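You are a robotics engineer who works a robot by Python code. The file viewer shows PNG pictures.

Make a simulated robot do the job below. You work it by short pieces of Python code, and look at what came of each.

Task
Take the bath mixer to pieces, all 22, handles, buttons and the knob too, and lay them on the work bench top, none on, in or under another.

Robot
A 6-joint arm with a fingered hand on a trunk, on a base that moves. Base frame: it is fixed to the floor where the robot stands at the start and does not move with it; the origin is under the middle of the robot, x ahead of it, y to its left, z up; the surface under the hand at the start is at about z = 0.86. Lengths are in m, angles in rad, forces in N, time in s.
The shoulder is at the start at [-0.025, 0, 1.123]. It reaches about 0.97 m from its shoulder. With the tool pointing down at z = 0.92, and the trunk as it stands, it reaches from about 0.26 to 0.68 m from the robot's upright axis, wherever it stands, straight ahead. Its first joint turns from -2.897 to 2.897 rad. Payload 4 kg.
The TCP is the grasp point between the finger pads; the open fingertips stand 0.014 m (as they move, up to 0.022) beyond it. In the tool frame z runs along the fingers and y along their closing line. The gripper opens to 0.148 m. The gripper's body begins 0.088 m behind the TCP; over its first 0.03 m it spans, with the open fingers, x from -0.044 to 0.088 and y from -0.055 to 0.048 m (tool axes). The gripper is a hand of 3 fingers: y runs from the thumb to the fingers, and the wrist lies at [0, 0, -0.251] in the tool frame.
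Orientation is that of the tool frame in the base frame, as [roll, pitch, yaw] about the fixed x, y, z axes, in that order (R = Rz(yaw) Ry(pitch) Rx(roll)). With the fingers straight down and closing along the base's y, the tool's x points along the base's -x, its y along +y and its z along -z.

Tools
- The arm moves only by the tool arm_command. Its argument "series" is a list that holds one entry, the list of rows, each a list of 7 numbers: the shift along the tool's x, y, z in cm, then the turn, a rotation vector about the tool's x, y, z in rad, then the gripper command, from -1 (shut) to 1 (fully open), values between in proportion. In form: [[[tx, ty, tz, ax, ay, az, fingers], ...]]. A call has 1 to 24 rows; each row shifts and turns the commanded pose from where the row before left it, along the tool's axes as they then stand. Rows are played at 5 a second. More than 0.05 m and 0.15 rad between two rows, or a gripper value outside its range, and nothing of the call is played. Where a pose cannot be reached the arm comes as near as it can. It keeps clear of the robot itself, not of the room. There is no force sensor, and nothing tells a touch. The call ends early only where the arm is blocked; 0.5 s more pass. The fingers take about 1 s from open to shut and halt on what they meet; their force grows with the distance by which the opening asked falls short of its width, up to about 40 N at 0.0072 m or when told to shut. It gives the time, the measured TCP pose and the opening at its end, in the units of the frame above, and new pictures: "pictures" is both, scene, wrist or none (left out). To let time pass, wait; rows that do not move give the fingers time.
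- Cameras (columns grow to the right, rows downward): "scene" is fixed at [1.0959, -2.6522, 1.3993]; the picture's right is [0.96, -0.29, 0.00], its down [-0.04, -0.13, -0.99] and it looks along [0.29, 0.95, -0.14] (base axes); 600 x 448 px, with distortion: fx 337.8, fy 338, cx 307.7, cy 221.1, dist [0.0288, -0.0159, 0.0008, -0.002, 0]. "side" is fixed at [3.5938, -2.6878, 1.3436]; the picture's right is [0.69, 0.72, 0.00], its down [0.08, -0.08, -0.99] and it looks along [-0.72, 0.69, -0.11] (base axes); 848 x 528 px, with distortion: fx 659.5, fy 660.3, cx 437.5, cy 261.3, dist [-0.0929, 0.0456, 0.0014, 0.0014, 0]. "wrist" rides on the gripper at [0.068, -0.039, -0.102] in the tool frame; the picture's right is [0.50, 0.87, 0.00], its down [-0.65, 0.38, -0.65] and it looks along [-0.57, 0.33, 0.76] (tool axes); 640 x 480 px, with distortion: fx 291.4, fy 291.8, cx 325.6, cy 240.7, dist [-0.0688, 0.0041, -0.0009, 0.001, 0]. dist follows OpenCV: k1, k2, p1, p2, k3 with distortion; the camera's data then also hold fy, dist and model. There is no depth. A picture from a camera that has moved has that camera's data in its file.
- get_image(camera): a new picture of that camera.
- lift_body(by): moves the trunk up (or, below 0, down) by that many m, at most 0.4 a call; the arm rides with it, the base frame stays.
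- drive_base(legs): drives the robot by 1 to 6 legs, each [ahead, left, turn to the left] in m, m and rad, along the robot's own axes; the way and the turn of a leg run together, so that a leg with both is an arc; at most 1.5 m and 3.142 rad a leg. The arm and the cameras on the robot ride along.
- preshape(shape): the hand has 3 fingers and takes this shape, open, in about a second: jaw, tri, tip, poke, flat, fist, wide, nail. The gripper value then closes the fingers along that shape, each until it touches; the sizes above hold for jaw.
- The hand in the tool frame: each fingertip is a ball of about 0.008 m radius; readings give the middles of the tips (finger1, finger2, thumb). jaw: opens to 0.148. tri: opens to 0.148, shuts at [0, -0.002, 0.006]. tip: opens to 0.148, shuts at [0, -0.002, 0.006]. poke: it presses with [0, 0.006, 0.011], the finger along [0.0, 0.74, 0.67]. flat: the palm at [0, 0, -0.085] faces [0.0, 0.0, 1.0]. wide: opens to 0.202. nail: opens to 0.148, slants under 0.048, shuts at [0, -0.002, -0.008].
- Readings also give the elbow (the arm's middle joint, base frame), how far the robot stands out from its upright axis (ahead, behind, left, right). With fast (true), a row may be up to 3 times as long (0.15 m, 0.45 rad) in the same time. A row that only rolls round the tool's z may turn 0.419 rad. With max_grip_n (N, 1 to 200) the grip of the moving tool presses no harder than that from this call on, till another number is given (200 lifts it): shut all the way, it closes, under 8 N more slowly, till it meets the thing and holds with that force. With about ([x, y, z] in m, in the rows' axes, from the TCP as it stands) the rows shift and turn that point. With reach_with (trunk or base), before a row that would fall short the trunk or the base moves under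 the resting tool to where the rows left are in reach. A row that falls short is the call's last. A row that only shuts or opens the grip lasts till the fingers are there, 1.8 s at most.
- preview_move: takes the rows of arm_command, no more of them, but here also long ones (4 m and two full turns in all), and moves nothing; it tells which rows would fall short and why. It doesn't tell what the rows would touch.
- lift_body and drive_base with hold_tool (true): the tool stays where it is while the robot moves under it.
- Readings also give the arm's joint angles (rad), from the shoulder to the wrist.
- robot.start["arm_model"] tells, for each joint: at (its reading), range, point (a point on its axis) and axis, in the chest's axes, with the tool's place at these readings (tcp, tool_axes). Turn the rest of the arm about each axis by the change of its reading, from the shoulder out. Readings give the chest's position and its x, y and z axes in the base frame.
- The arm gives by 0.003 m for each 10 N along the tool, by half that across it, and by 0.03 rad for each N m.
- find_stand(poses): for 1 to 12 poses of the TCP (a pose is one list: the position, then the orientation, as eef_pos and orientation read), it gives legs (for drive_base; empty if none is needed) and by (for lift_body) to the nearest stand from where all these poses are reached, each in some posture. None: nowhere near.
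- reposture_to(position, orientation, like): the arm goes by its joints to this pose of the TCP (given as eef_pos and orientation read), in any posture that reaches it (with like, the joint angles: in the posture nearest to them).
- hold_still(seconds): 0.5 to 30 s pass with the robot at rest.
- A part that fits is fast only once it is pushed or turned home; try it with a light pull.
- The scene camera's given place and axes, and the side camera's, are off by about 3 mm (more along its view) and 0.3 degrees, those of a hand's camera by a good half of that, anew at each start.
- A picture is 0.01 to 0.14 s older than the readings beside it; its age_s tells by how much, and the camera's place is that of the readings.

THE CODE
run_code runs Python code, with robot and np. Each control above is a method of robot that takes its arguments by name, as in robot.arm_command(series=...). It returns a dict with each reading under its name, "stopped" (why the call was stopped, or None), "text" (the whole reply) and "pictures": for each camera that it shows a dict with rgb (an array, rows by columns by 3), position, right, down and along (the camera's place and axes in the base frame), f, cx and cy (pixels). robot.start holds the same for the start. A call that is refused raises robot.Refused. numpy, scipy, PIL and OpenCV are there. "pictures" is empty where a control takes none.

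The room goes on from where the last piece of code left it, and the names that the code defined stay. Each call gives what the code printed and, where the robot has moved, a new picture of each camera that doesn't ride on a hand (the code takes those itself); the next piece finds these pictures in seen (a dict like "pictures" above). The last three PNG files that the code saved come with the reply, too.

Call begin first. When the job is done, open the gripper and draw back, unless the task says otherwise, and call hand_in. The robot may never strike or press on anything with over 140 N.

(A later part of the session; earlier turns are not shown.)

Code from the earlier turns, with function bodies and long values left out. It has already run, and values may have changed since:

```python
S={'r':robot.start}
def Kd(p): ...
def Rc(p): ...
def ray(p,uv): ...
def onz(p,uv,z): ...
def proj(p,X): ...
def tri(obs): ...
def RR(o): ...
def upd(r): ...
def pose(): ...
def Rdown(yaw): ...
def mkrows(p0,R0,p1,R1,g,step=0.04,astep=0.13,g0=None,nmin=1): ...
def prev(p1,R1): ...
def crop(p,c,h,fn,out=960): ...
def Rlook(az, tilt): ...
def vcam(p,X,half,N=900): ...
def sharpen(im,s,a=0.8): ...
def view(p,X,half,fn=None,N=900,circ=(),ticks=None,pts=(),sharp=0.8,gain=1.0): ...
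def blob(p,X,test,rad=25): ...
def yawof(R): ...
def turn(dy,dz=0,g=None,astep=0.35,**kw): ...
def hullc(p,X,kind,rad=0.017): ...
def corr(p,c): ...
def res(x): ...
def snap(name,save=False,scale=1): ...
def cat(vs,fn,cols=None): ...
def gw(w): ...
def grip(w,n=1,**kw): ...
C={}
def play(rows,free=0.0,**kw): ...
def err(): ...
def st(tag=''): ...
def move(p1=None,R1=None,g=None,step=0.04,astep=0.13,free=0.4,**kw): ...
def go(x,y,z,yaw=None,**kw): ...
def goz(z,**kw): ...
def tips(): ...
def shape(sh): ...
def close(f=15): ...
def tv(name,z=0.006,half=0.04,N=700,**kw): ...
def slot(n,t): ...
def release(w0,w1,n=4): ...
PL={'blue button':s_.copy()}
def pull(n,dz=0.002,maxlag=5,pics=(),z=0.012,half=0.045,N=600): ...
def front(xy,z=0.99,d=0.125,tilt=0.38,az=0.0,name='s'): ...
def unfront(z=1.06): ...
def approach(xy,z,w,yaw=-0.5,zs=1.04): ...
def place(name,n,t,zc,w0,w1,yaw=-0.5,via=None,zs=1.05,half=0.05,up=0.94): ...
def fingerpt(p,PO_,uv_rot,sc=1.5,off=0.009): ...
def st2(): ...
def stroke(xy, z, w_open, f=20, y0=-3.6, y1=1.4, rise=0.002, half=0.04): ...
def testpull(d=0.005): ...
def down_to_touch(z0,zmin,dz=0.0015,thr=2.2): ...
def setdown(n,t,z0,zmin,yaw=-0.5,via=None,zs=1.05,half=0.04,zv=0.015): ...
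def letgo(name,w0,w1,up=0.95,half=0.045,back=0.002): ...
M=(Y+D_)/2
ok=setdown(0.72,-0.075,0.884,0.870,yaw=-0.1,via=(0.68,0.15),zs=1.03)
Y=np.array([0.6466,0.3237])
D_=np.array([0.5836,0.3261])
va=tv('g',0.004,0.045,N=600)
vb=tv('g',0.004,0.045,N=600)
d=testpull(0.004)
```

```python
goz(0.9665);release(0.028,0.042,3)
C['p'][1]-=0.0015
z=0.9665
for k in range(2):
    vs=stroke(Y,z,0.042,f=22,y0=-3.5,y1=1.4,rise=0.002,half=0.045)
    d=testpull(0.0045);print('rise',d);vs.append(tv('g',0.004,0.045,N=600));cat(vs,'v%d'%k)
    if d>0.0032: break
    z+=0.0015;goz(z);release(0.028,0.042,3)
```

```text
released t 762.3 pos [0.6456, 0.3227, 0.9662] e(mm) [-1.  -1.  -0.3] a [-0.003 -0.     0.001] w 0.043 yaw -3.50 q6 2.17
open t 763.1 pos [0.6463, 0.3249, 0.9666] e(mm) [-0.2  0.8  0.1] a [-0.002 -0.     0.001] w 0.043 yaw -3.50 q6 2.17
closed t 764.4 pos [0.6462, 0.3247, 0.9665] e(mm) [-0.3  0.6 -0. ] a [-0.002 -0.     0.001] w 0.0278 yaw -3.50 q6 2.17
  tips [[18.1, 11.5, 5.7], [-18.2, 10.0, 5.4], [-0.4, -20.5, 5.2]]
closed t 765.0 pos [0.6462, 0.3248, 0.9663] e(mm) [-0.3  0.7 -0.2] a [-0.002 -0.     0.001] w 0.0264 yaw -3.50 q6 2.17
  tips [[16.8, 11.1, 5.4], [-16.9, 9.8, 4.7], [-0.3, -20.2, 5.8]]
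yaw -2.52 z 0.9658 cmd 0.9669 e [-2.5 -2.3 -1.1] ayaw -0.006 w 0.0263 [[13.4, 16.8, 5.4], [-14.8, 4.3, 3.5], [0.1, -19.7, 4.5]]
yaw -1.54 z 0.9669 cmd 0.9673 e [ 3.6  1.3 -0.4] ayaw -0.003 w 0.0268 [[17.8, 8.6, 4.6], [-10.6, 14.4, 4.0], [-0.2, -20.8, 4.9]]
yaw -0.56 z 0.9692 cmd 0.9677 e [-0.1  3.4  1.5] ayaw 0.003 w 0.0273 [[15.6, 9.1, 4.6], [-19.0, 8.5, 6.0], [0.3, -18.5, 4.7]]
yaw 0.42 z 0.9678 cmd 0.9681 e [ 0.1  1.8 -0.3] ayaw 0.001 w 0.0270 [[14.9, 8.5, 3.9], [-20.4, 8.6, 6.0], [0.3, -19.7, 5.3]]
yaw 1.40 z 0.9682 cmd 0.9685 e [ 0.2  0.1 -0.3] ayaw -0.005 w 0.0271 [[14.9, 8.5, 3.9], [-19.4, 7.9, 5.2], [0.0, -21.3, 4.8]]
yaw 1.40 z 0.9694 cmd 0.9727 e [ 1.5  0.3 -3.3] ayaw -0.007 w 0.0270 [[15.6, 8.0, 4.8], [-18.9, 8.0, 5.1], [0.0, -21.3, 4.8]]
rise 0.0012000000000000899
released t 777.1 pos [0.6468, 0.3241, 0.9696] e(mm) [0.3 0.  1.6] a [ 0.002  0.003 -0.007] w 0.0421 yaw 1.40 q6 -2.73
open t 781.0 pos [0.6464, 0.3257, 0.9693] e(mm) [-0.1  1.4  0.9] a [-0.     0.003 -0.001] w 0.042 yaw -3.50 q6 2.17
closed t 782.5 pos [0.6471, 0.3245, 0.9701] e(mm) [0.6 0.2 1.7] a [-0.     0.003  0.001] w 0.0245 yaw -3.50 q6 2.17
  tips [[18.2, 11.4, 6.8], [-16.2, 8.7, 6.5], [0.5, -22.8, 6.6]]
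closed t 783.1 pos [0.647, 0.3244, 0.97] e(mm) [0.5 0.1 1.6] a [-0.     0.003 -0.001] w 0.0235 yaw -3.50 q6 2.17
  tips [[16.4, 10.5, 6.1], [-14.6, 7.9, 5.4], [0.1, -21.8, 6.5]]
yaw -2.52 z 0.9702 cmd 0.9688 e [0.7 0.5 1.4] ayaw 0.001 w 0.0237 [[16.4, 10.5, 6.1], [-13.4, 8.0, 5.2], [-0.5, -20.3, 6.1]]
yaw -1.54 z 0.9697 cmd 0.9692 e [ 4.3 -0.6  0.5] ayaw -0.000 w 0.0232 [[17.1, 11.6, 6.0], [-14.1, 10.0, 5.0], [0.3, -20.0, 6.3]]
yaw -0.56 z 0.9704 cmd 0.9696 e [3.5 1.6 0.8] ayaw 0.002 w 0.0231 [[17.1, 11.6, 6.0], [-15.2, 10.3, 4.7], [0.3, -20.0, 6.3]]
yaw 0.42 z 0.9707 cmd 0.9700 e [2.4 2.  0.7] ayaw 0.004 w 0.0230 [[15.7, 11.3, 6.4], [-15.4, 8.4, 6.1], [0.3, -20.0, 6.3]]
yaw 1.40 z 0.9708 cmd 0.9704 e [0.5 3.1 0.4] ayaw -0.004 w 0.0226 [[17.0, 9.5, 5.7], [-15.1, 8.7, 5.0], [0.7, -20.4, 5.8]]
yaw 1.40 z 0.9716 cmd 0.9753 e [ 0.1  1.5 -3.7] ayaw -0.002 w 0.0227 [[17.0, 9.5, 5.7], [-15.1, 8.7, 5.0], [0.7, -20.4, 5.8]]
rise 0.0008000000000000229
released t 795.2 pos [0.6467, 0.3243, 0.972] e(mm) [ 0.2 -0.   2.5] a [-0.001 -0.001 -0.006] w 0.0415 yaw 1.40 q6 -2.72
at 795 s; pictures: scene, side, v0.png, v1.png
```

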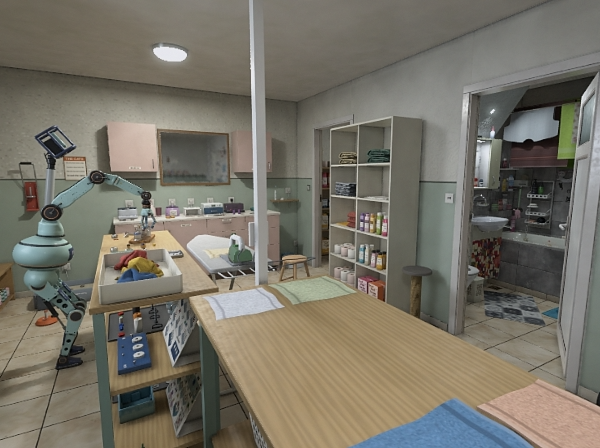

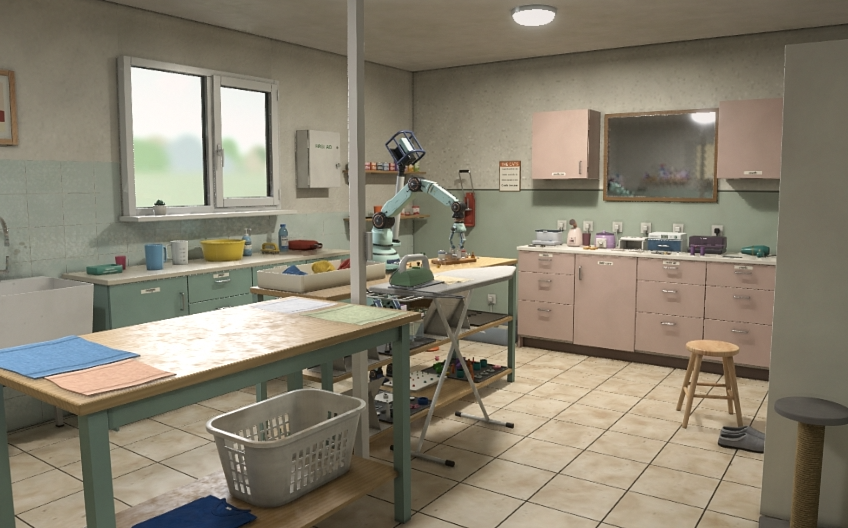

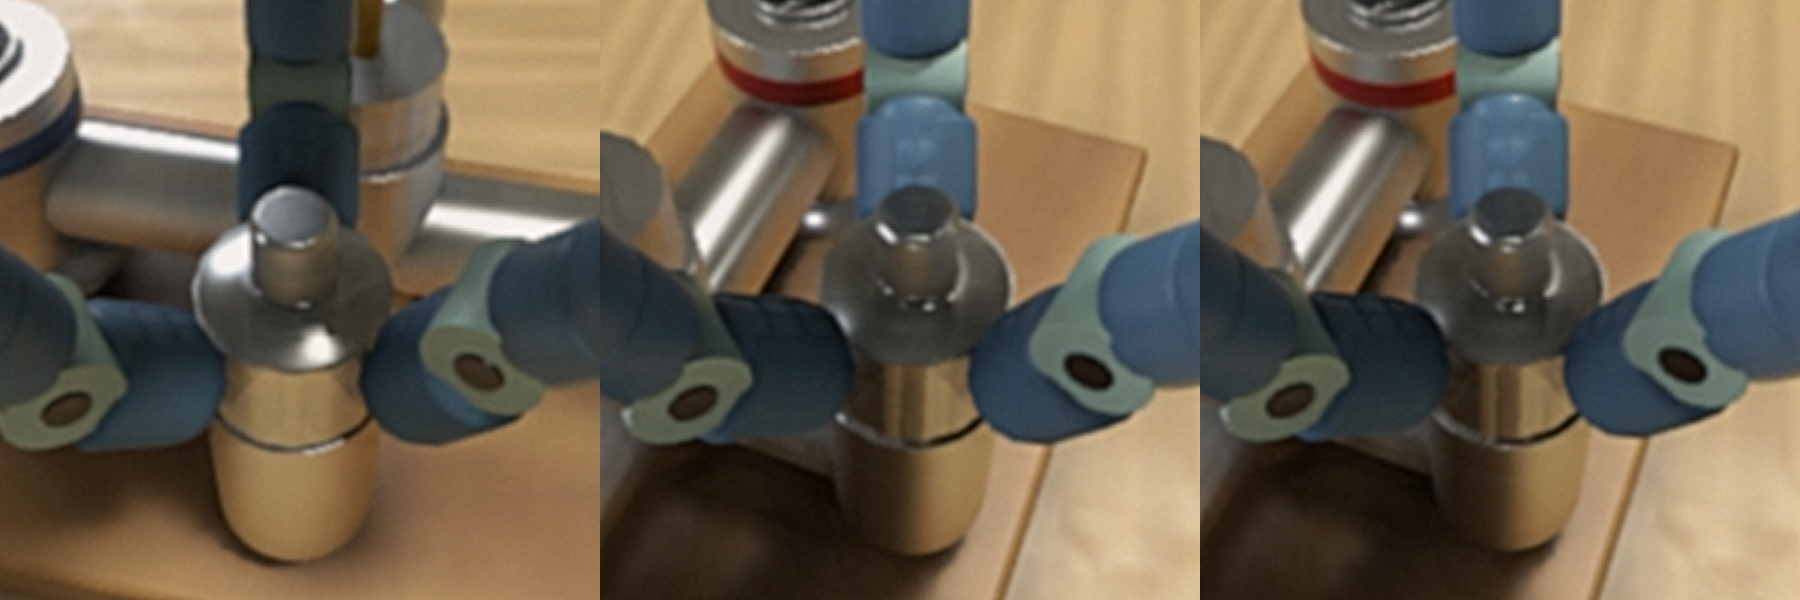

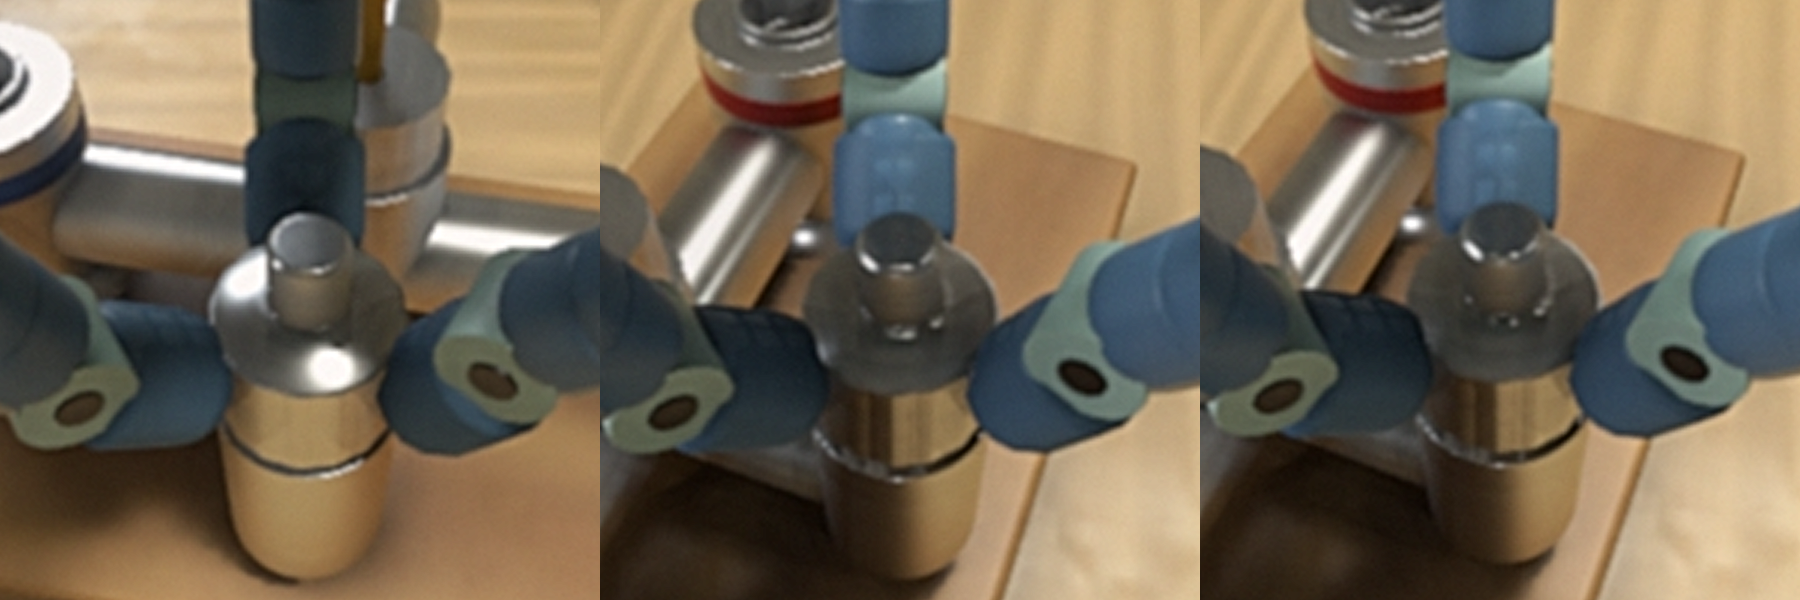

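```python
print(list(PL))
upd(robot.hold_still(seconds=0.5));st()
z=0.9675
for k in range(2):
    vs=stroke(Y,z,0.042,f=20,y0=-3.5,y1=1.4,rise=0.002,half=0.045)
    d=testpull(0.0045);print('rise',d);vs.append(tv('g',0.004,0.045,N=600));cat(vs,'v%d'%k)
    if d>0.0032: break
    z+=0.0012;goz(z);release(0.028,0.042,3)
```

```text
['blue button', 'cold handle', 'cold sleeve', 'cold shroud', 'cold headgear', 'cold jumper', 'cold washer', 'red button', 'hot handle', 'hot sleeve', 'hot shroud', 'hot headgear', 'hot jumper', 'hot washer', 'knob', 'yellow cap']
 t 795.7 pos [0.6466, 0.3243, 0.972] e(mm) [ 0.1 -0.   2.5] a [-0.001 -0.001 -0.006] w 0.0414 yaw 1.40 q6 -2.72
open t 799.6 pos [0.6482, 0.3242, 0.9699] e(mm) [1.1 0.3 1.7] a [ 0.002 -0.002 -0.001] w 0.0415 yaw -3.50 q6 2.17
closed t 800.8 pos [0.6483, 0.3244, 0.9697] e(mm) [1.2 0.5 1.5] a [ 0.002 -0.002 -0.001] w 0.0257 yaw -3.50 q6 2.17
  tips [[16.8, 10.3, 5.8], [-17.6, 9.5, 5.2], [-0.5, -21.9, 6.6]]
closed t 802.0 pos [0.6478, 0.3247, 0.969] e(mm) [0.7 0.8 0.8] a [ 0.002 -0.002 -0.001] w 0.0266 yaw -3.50 q6 2.17
  tips [[16.2, 8.8, 5.0], [-16.5, 9.9, 5.4], [0.0, -20.3, 4.8]]
yaw -2.52 z 0.9707 cmd 0.9686 e [1.2 0.2 2.1] ayaw -0.008 w 0.0262 [[17.1, 9.6, 5.1], [-16.5, 9.9, 5.4], [0.0, -20.3, 4.8]]
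yaw -1.54 z 0.9705 cmd 0.9690 e [1.1 0.9 1.5] ayaw -0.007 w 0.0259 [[16.7, 9.7, 5.0], [-16.7, 9.7, 6.0], [-0.6, -19.3, 4.9]]
yaw -0.56 z 0.9705 cmd 0.9694 e [0.3 2.  1.1] ayaw -0.005 w 0.0256 [[16.7, 9.7, 5.0], [-16.7, 9.7, 6.0], [-0.6, -19.3, 4.9]]
yaw 0.42 z 0.9719 cmd 0.9698 e [-0.5  2.   2.1] ayaw -0.009 w 0.0256 [[16.7, 9.7, 5.0], [-16.7, 9.7, 6.0], [-0.6, -19.3, 4.9]]
yaw 1.40 z 0.9715 cmd 0.9702 e [-0.2  0.4  1.3] ayaw -0.006 w 0.0255 [[16.3, 7.5, 4.3], [-17.3, 8.2, 5.7], [0.7, -21.1, 5.6]]
yaw 1.40 z 0.9735 cmd 0.9760 e [-1.1  0.5 -2.5] ayaw -0.004 w 0.0254 [[16.3, 7.5, 4.3], [-17.3, 8.2, 5.7], [0.7, -21.1, 5.6]]
rise 0.0020000000000000018
released t 814.2 pos [0.6459, 0.3222, 0.9708] e(mm) [-1.2 -1.6  2.1] a [ 0.002 -0.002 -0.005] w 0.0419 yaw 1.40 q6 -2.73
open t 818.0 pos [0.6459, 0.3242, 0.9722] e(mm) [-0.5  0.4  2.4] a [-0.    -0.002 -0.003] w 0.0419 yaw -3.50 q6 2.17
closed t 819.3 pos [0.6459, 0.3246, 0.972] e(mm) [-0.5  0.8  2.2] a [ 0.    -0.    -0.001] w 0.0259 yaw -3.50 q6 2.17
  tips [[19.3, 11.4, 6.1], [-15.6, 9.7, 6.2], [-0.2, -21.3, 5.9]]
closed t 820.0 pos [0.6458, 0.3245, 0.9718] e(mm) [-0.6  0.7  2. ] a [-0.    -0.002 -0.001] w 0.0252 yaw -3.50 q6 2.17
  tips [[18.1, 11.2, 5.5], [-16.1, 8.8, 4.9], [0.3, -20.1, 6.1]]
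yaw -2.52 z 0.9726 cmd 0.9701 e [ 1.1 -0.3  2.5] ayaw -0.006 w 0.0254 [[18.1, 11.2, 5.5], [-16.1, 8.8, 4.9], [0.3, -20.1, 6.1]]
yaw -1.54 z 0.9726 cmd 0.9705 e [ 2.1 -1.7  2.1] ayaw -0.005 w 0.0255 [[18.1, 11.2, 5.5], [-14.7, 9.3, 4.7], [-0.2, -19.6, 5.0]]
yaw -0.56 z 0.9726 cmd 0.9709 e [3.1 0.4 1.7] ayaw -0.001 w 0.0253 [[18.1, 11.2, 5.5], [-16.3, 9.2, 5.6], [-0.2, -19.6, 5.0]]
yaw 0.42 z 0.9721 cmd 0.9713 e [1.4 0.6 0.8] ayaw -0.002 w 0.0254 [[17.2, 10.1, 5.0], [-16.0, 8.8, 5.7], [0.5, -19.9, 6.4]]
yaw 1.40 z 0.9734 cmd 0.9717 e [1.2 1.3 1.7] ayaw -0.000 w 0.0254 [[17.6, 10.0, 4.8], [-16.0, 8.8, 5.7], [0.5, -19.9, 6.4]]
yaw 1.40 z 0.9753 cmd 0.9779 e [-0.3  2.2 -2.6] ayaw -0.000 w 0.0250 [[17.6, 10.0, 4.8], [-15.9, 8.4, 4.7], [0.5, -19.9, 6.4]]
rise 0.0018999999999999018
released t 833.0 pos [0.6466, 0.3239, 0.9728] e(mm) [0.2 0.  2.9] a [-0.002  0.003 -0.004] w 0.0417 yaw 1.40 q6 -2.72
at 833 s; pictures: scene, side, v0.png, v1.png
```

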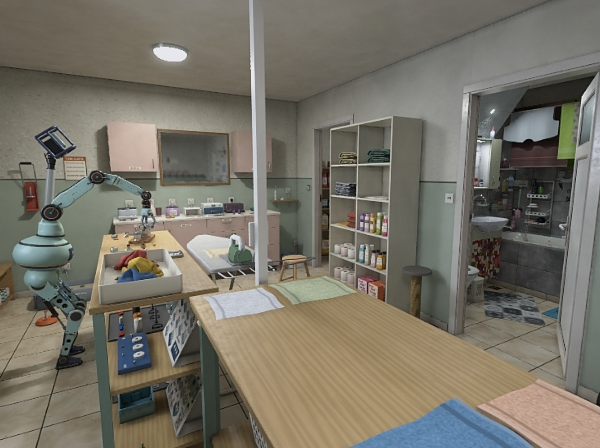

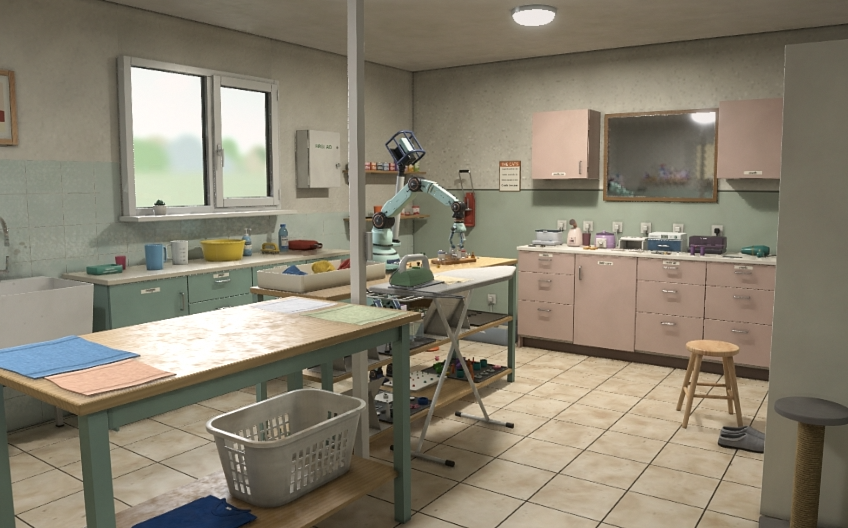

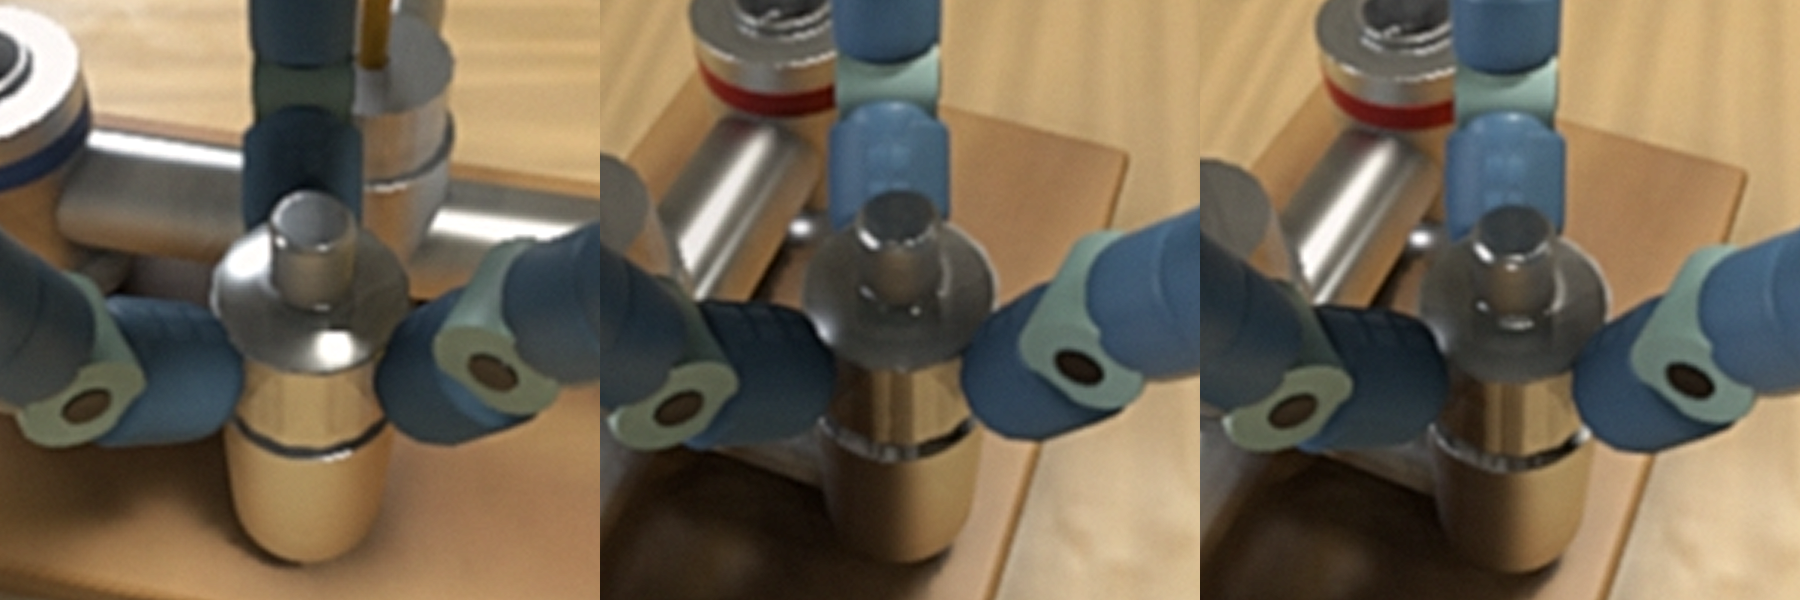

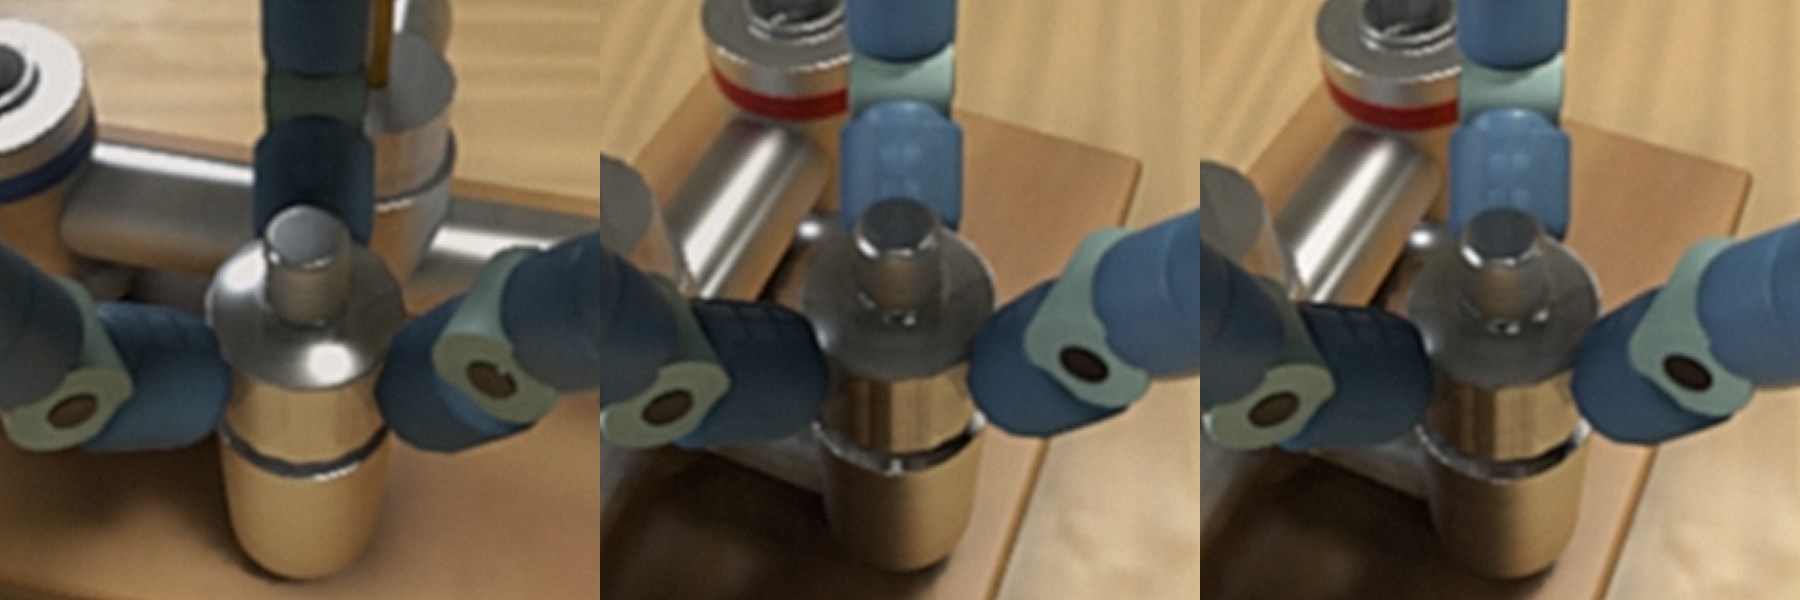

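```python
z=0.969
for k in range(3):
    vs=stroke(Y,z,0.042,f=18,y0=-3.5,y1=1.4,rise=0.0018,half=0.045)
    d=testpull(0.0045);print('rise',d);vs.append(tv('g',0.004,0.045,N=600));cat(vs,'v1')
    if d>0.0035: break
    z+=0.001;goz(z);release(0.028,0.042,3)
```

```text
open t 836.7 pos [0.6469, 0.3245, 0.9727] e(mm) [0.2 0.6 2.6] a [ 0.001 -0.     0.   ] w 0.0417 yaw -3.50 q6 2.17
closed t 838.0 pos [0.6471, 0.3249, 0.9723] e(mm) [0.4 1.  2.2] a [ 0.001 -0.     0.   ] w 0.0269 yaw -3.50 q6 2.17
  tips [[17.3, 9.9, 5.0], [-17.2, 10.6, 4.9], [-0.3, -21.1, 6.4]]
closed t 838.6 pos [0.6463, 0.324, 0.9714] e(mm) [-0.4  0.1  1.3] a [ 0.001 -0.     0.   ] w 0.0267 yaw -3.50 q6 2.17
  tips [[16.9, 10.1, 5.1], [-17.2, 10.6, 4.9], [-0.1, -20.4, 6.0]]
yaw -2.52 z 0.9732 cmd 0.9705 e [-0.2 -0.2  2.7] ayaw -0.001 w 0.0267 [[17.9, 10.2, 5.2], [-16.0, 10.0, 4.2], [-0.1, -20.4, 6.0]]
yaw -1.54 z 0.9742 cmd 0.9708 e [ 0.5 -0.1  3.4] ayaw 0.000 w 0.0266 [[17.7, 10.2, 5.6], [-17.1, 9.7, 5.2], [-0.1, -20.4, 6.0]]
yaw -0.56 z 0.9740 cmd 0.9712 e [0.1 0.2 2.8] ayaw -0.005 w 0.0266 [[17.1, 9.3, 3.8], [-17.4, 9.1, 4.7], [-0.1, -20.4, 6.0]]
yaw 0.42 z 0.9742 cmd 0.9715 e [ 0.  -0.9  2.7] ayaw -0.001 w 0.0266 [[17.3, 10.6, 4.7], [-17.4, 9.1, 4.7], [-0.1, -20.4, 6.0]]
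yaw 1.40 z 0.9746 cmd 0.9719 e [ 0.5 -0.9  2.7] ayaw -0.006 w 0.0266 [[17.3, 10.6, 4.7], [-17.4, 9.1, 4.7], [-0.1, -20.4, 6.0]]
yaw 1.40 z 0.9836 cmd 0.9791 e [1.3 0.6 4.5] ayaw -0.010 w 0.0266 [[17.3, 10.6, 4.7], [-17.4, 9.1, 4.7], [-0.1, -20.4, 6.0]]
rise 0.009000000000000008
at 849 s; pictures: scene, side, v1.png
```

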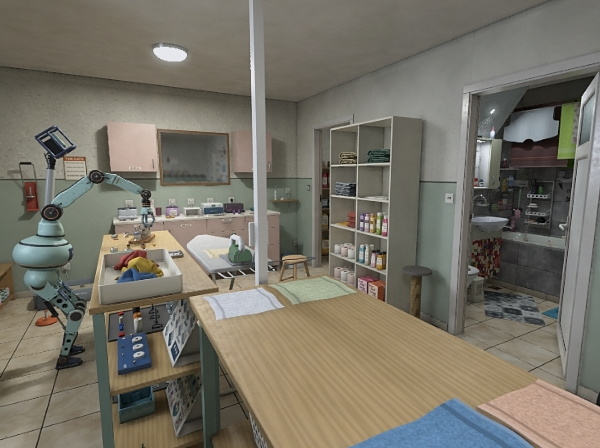

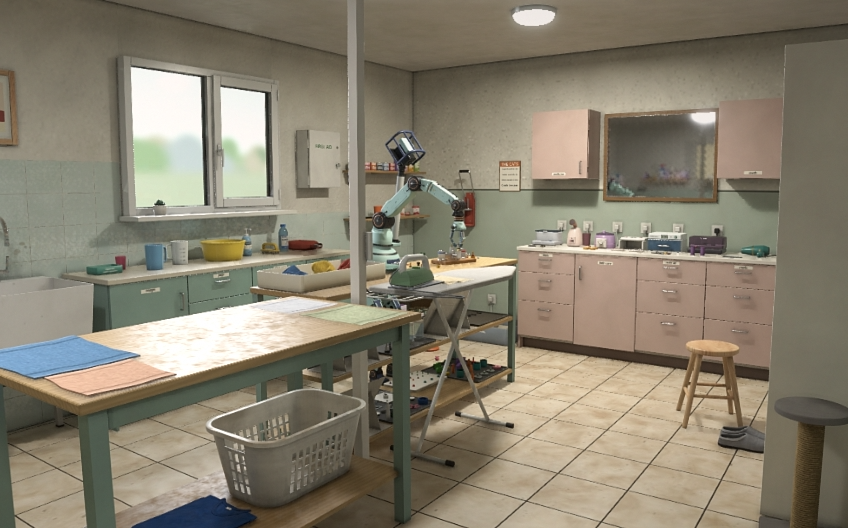

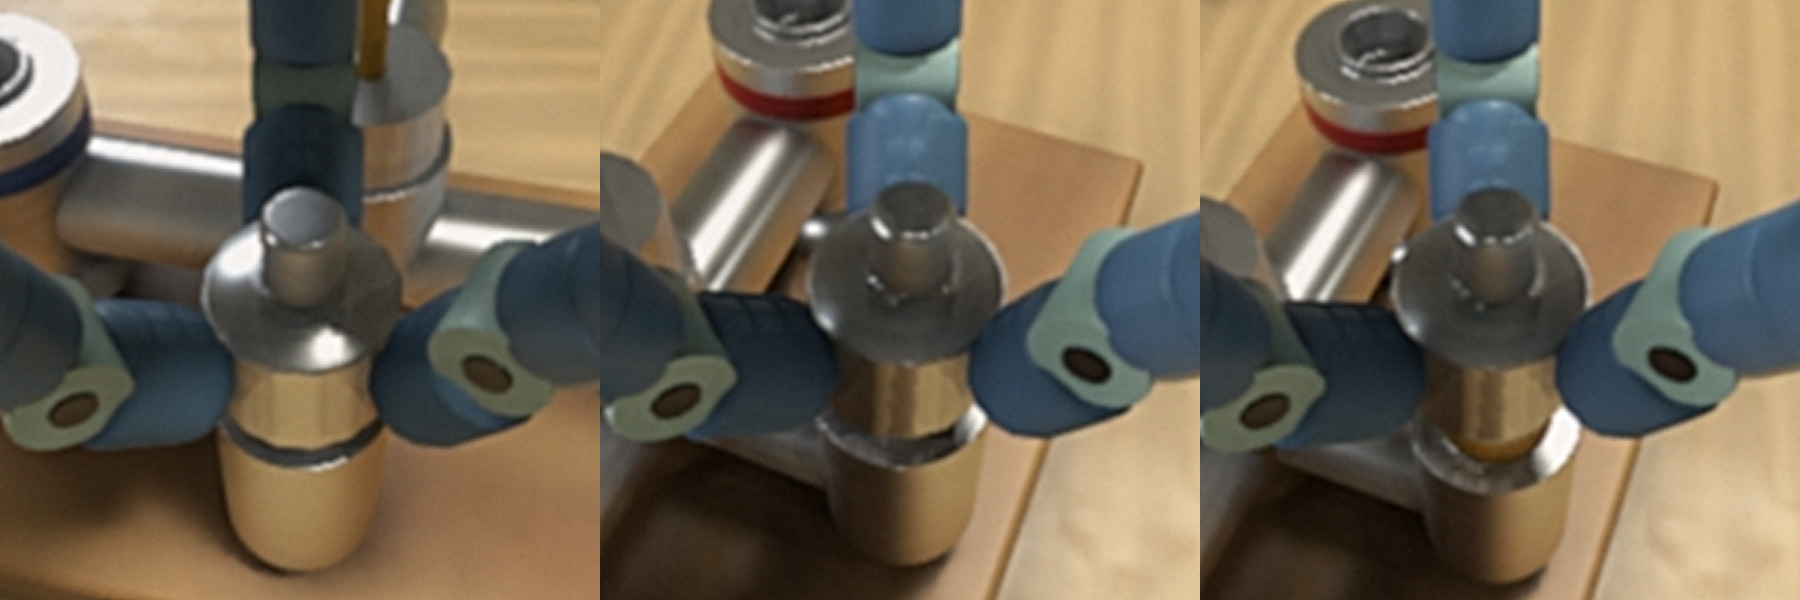

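```python
C['p'][2]+=0.003
close(12)
vs=[]
for z in [0.995,1.01,1.04]:
    goz(z,step=0.003);st2();vs.append(tv('g',0.03,0.045,N=600))
cat(vs,'v1')
```

```text
closed t 849.3 pos [0.6481, 0.3244, 0.9834] e(mm) [1.4 0.5 1.3] a [ 0.003 -0.002 -0.01 ] w 0.0258 yaw 1.40 q6 -2.72
  tips [[17.3, 10.6, 4.7], [-17.4, 9.1, 4.7], [-0.1, -20.4, 6.0]]
yaw 1.40 z 0.9958 cmd 0.9950 e [0.3 0.8 0.8] ayaw -0.010 w 0.0258 [[17.3, 10.6, 4.7], [-17.4, 9.1, 4.7], [-0.4, -21.7, 5.7]]
yaw 1.40 z 1.0102 cmd 1.0100 e [-0.6  0.8  0.2] ayaw -0.010 w 0.0258 [[17.3, 10.6, 4.7], [-17.4, 9.1, 4.7], [-0.4, -21.7, 5.7]]
yaw 1.40 z 1.0409 cmd 1.0400 e [ 1.  -0.2  0.9] ayaw -0.010 w 0.0258 [[18.1, 9.4, 5.1], [-16.8, 9.6, 5.1], [-0.4, -21.7, 5.7]]
at 855 s; pictures: scene, side, v1.png
```

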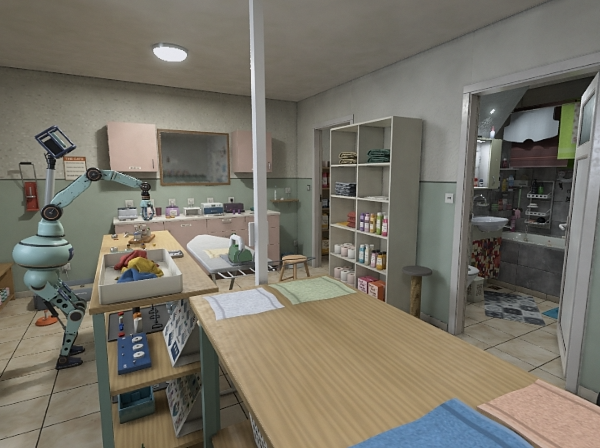

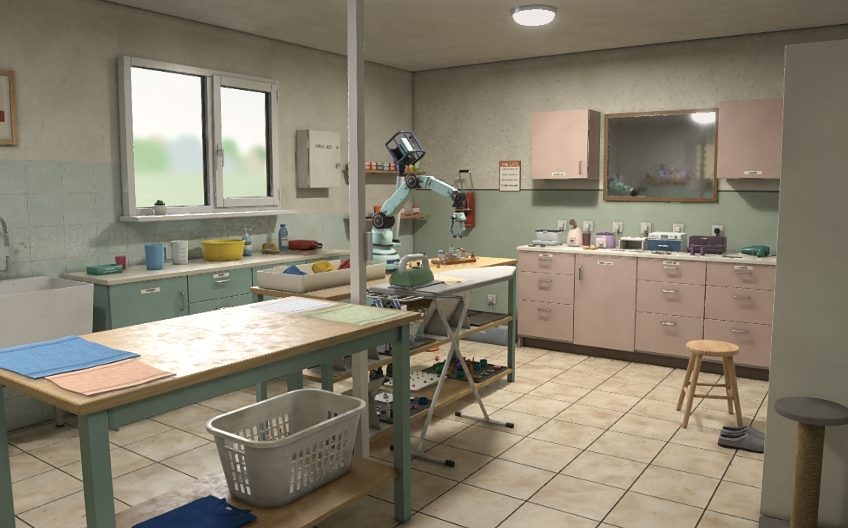

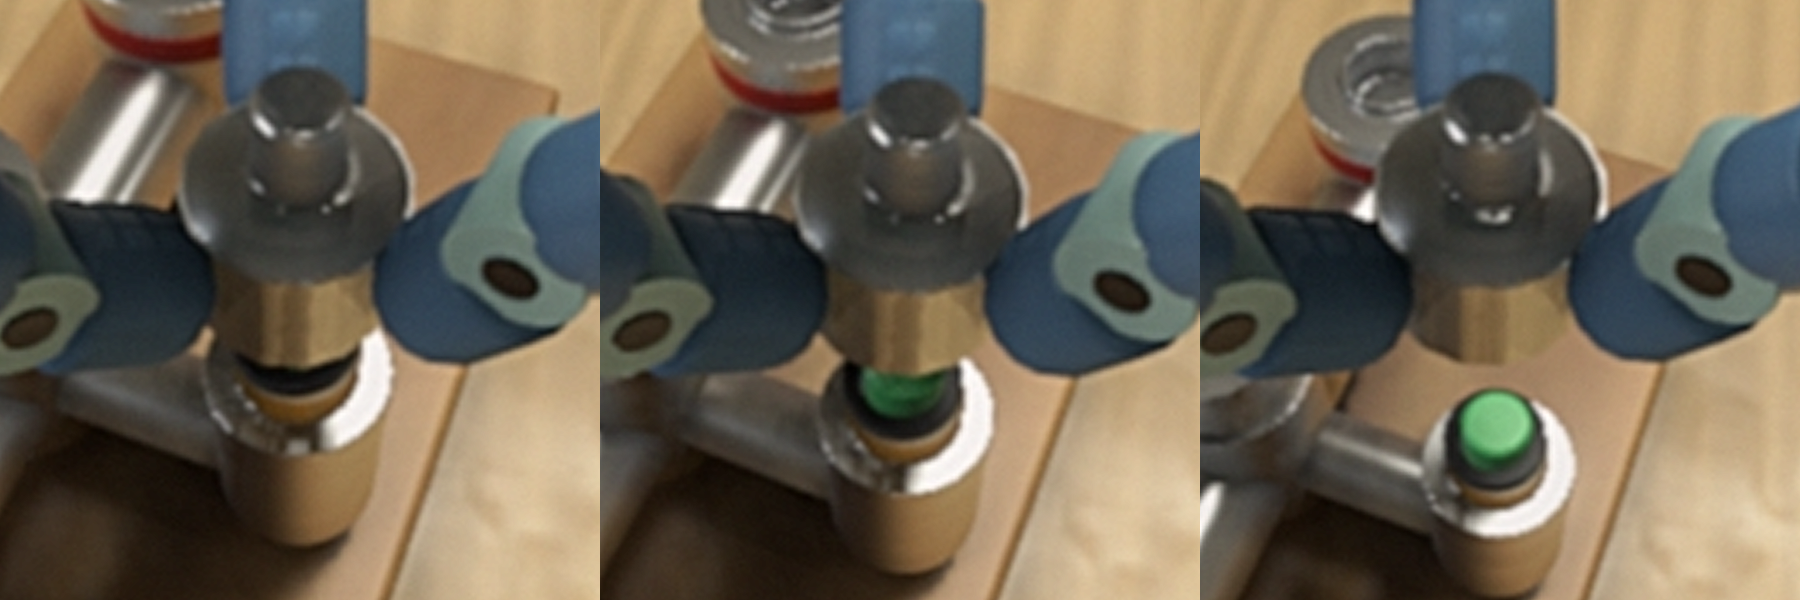

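```python
ok=setdown(0.63,-0.035,0.892,0.872,yaw=-0.5,via=(0.63,0.16),zs=1.04,half=0.045)
if ok:
    letgo('outlet nut',0.027,0.05,back=0.003,half=0.05)
    goz(1.05);turn(0.9-S['yaw'])
    p=front(M+[0.015,0],z=0.99,d=0.11,az=np.pi/2-0.1,name='s3',tilt=0.36)
    v1=view(p,[*Y,0.955],0.025,N=800,ticks=(*Y,0.935,0.975,0.017),circ=[(*Y,0.944,0.0152)])
    move([*C['p'][:2],1.05],Rdown(0.9));grip(0.06);go(*Y,1.04);go(*Y,1.0,-0.55)
    v2=view(snap('y2'),[*Y,0.955],0.025,N=800,circ=[(*Y,0.944,0.0152)])
    cat([v1,v2],'v1')
```

```text
touch ['0.8897/-0.6', '0.8883/-0.5', '0.8885/1.2', '0.8856/-0.2', '0.8852/0.9', '0.8831/0.3', '0.8828/1.5', '0.8824/2.6'] w 0.0258
released t 868.9 pos [0.6234, 0.0998, 0.8834] e(mm) [-0.1  0.8  0.6] a [-0.001 -0.001 -0.001] w 0.0488 yaw -0.50 q6 -1.27
 t 876.8 pos [0.6178, 0.2154, 0.9892] e(mm) [-0.8 -0.  -0.5] a [-0.001 -0.001 -0.001] w 0.1464 yaw 0.92 q6 -2.91
at 884 s; pictures: scene, side, v0.png, v1.png
```

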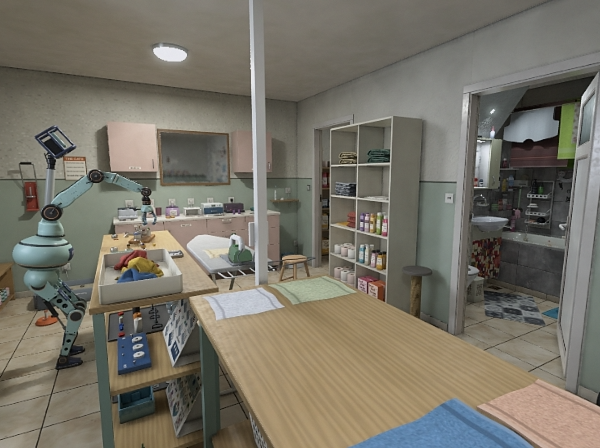

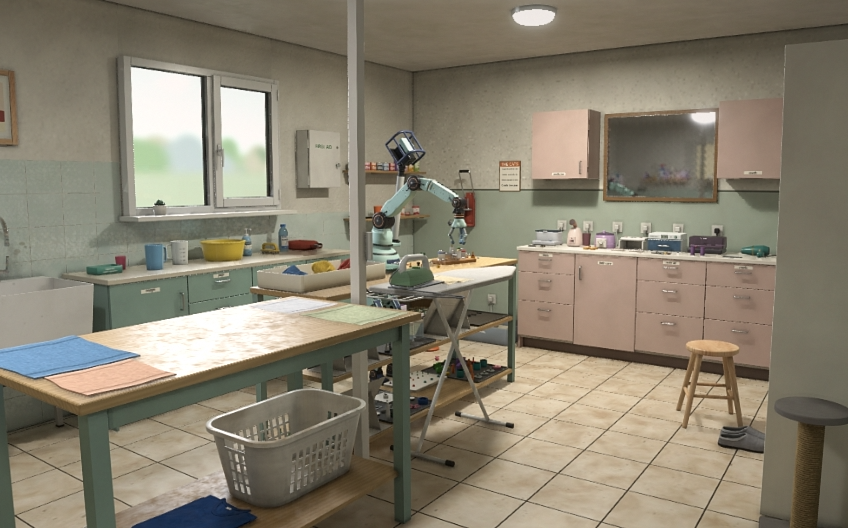

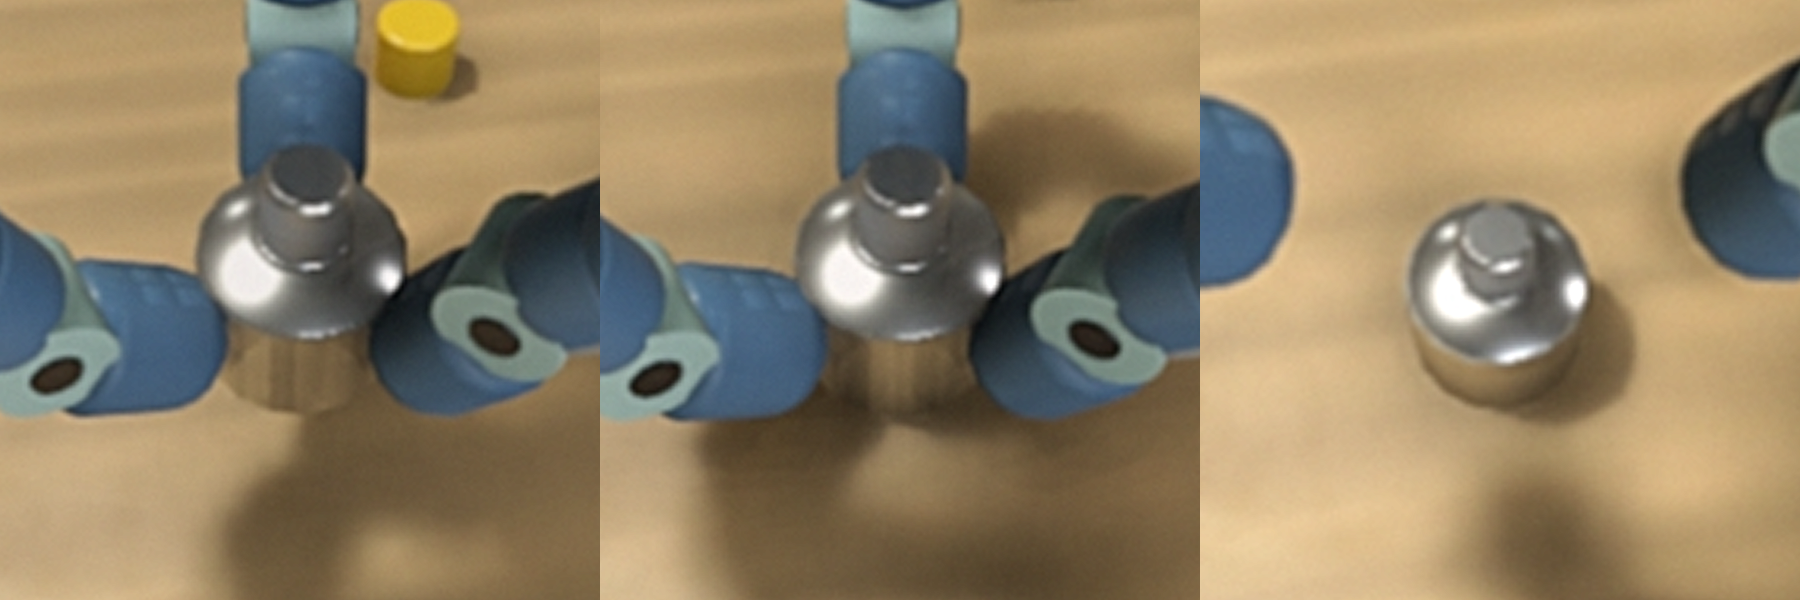

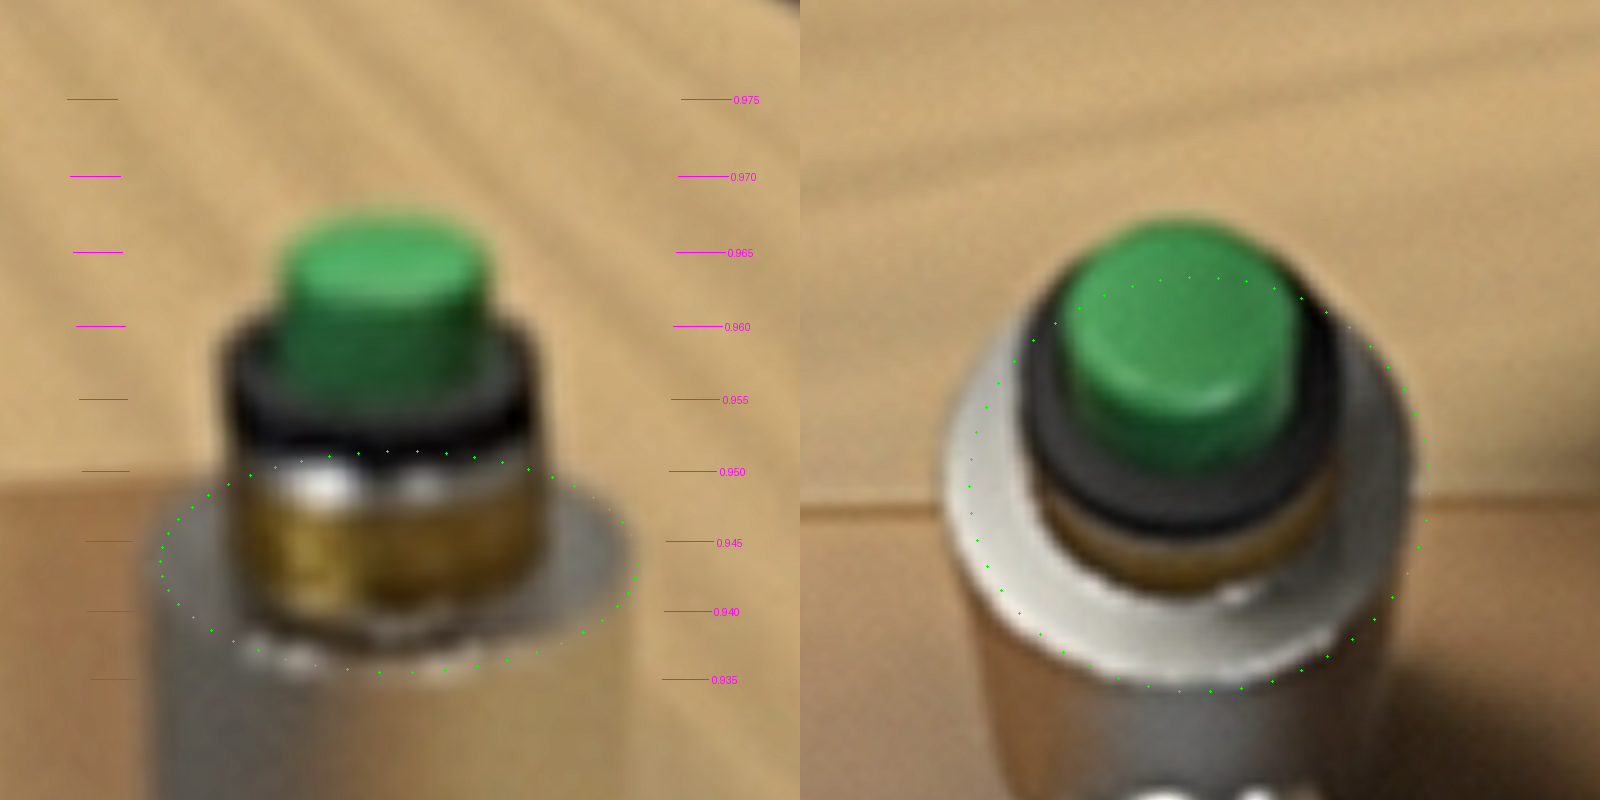

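```python
Y=np.array([0.6462,0.3244])
goz(1.03);shape('nail');grip(0.028)
go(*Y,1.0,-0.56,step=0.02);go(*Y,0.98,step=0.01);go(*Y,0.97,step=0.01);go(*Y,0.961,step=0.005,free=0);st();print(tips())
va=tv('g',0.0,0.028,N=600,gain=1.3)
close(4)
vb=tv('g',0.0,0.028,N=600,gain=1.3);cat([va,vb],'v0')
pull(4,dz=0.002,maxlag=3.5,pics=(0,1,3),z=0.004,half=0.028)
```

```text
t 891.1 pos [0.6454, 0.325, 0.9622] e(mm) [-0.8  0.6  1.2] a [-0.004  0.002  0.001] w 0.0285 yaw -0.56 q6 -0.77
[[0.6349 0.3445 0.9701]
 [0.6669 0.3242 0.9699]
 [0.6326 0.3057 0.9706]]
closed t 892.8 pos [0.6471, 0.3253, 0.9641] e(mm) [0.9 0.9 3.1] a [-0.004 -0.001  0.001] w 0.0076 yaw -0.56 q6 -0.77
  tips [[9.7, 6.1, -7.7], [-10.3, 5.9, -7.3], [0.2, -12.1, -7.4]]
  cmd 0.9630 e [ 0.6 -0.2  0.8] w 0.0077 [[9.7, 6.1, -7.7], [-9.1, 4.9, -8.1], [0.1, -12.8, -8.0]]
  cmd 0.9650 e [0.5 1.2 0. ] w 0.0076 [[9.7, 6.1, -7.7], [-9.1, 4.9, -8.1], [0.1, -12.8, -8.0]]
  cmd 0.9670 e [ 0.4 -1.4  0.7] w 0.0054 [[7.2, 3.9, -10.4], [-6.8, 4.2, -8.9], [0.2, -9.8, -9.1]]
  cmd 0.9690 e [0.7 0.7 1.2] w 0.0 [[6.1, 4.4, -7.8], [-5.7, 3.8, -7.5], [0.2, -9.0, -7.2]]
at 896 s; pictures: scene, side, v0.png, v1.png
```

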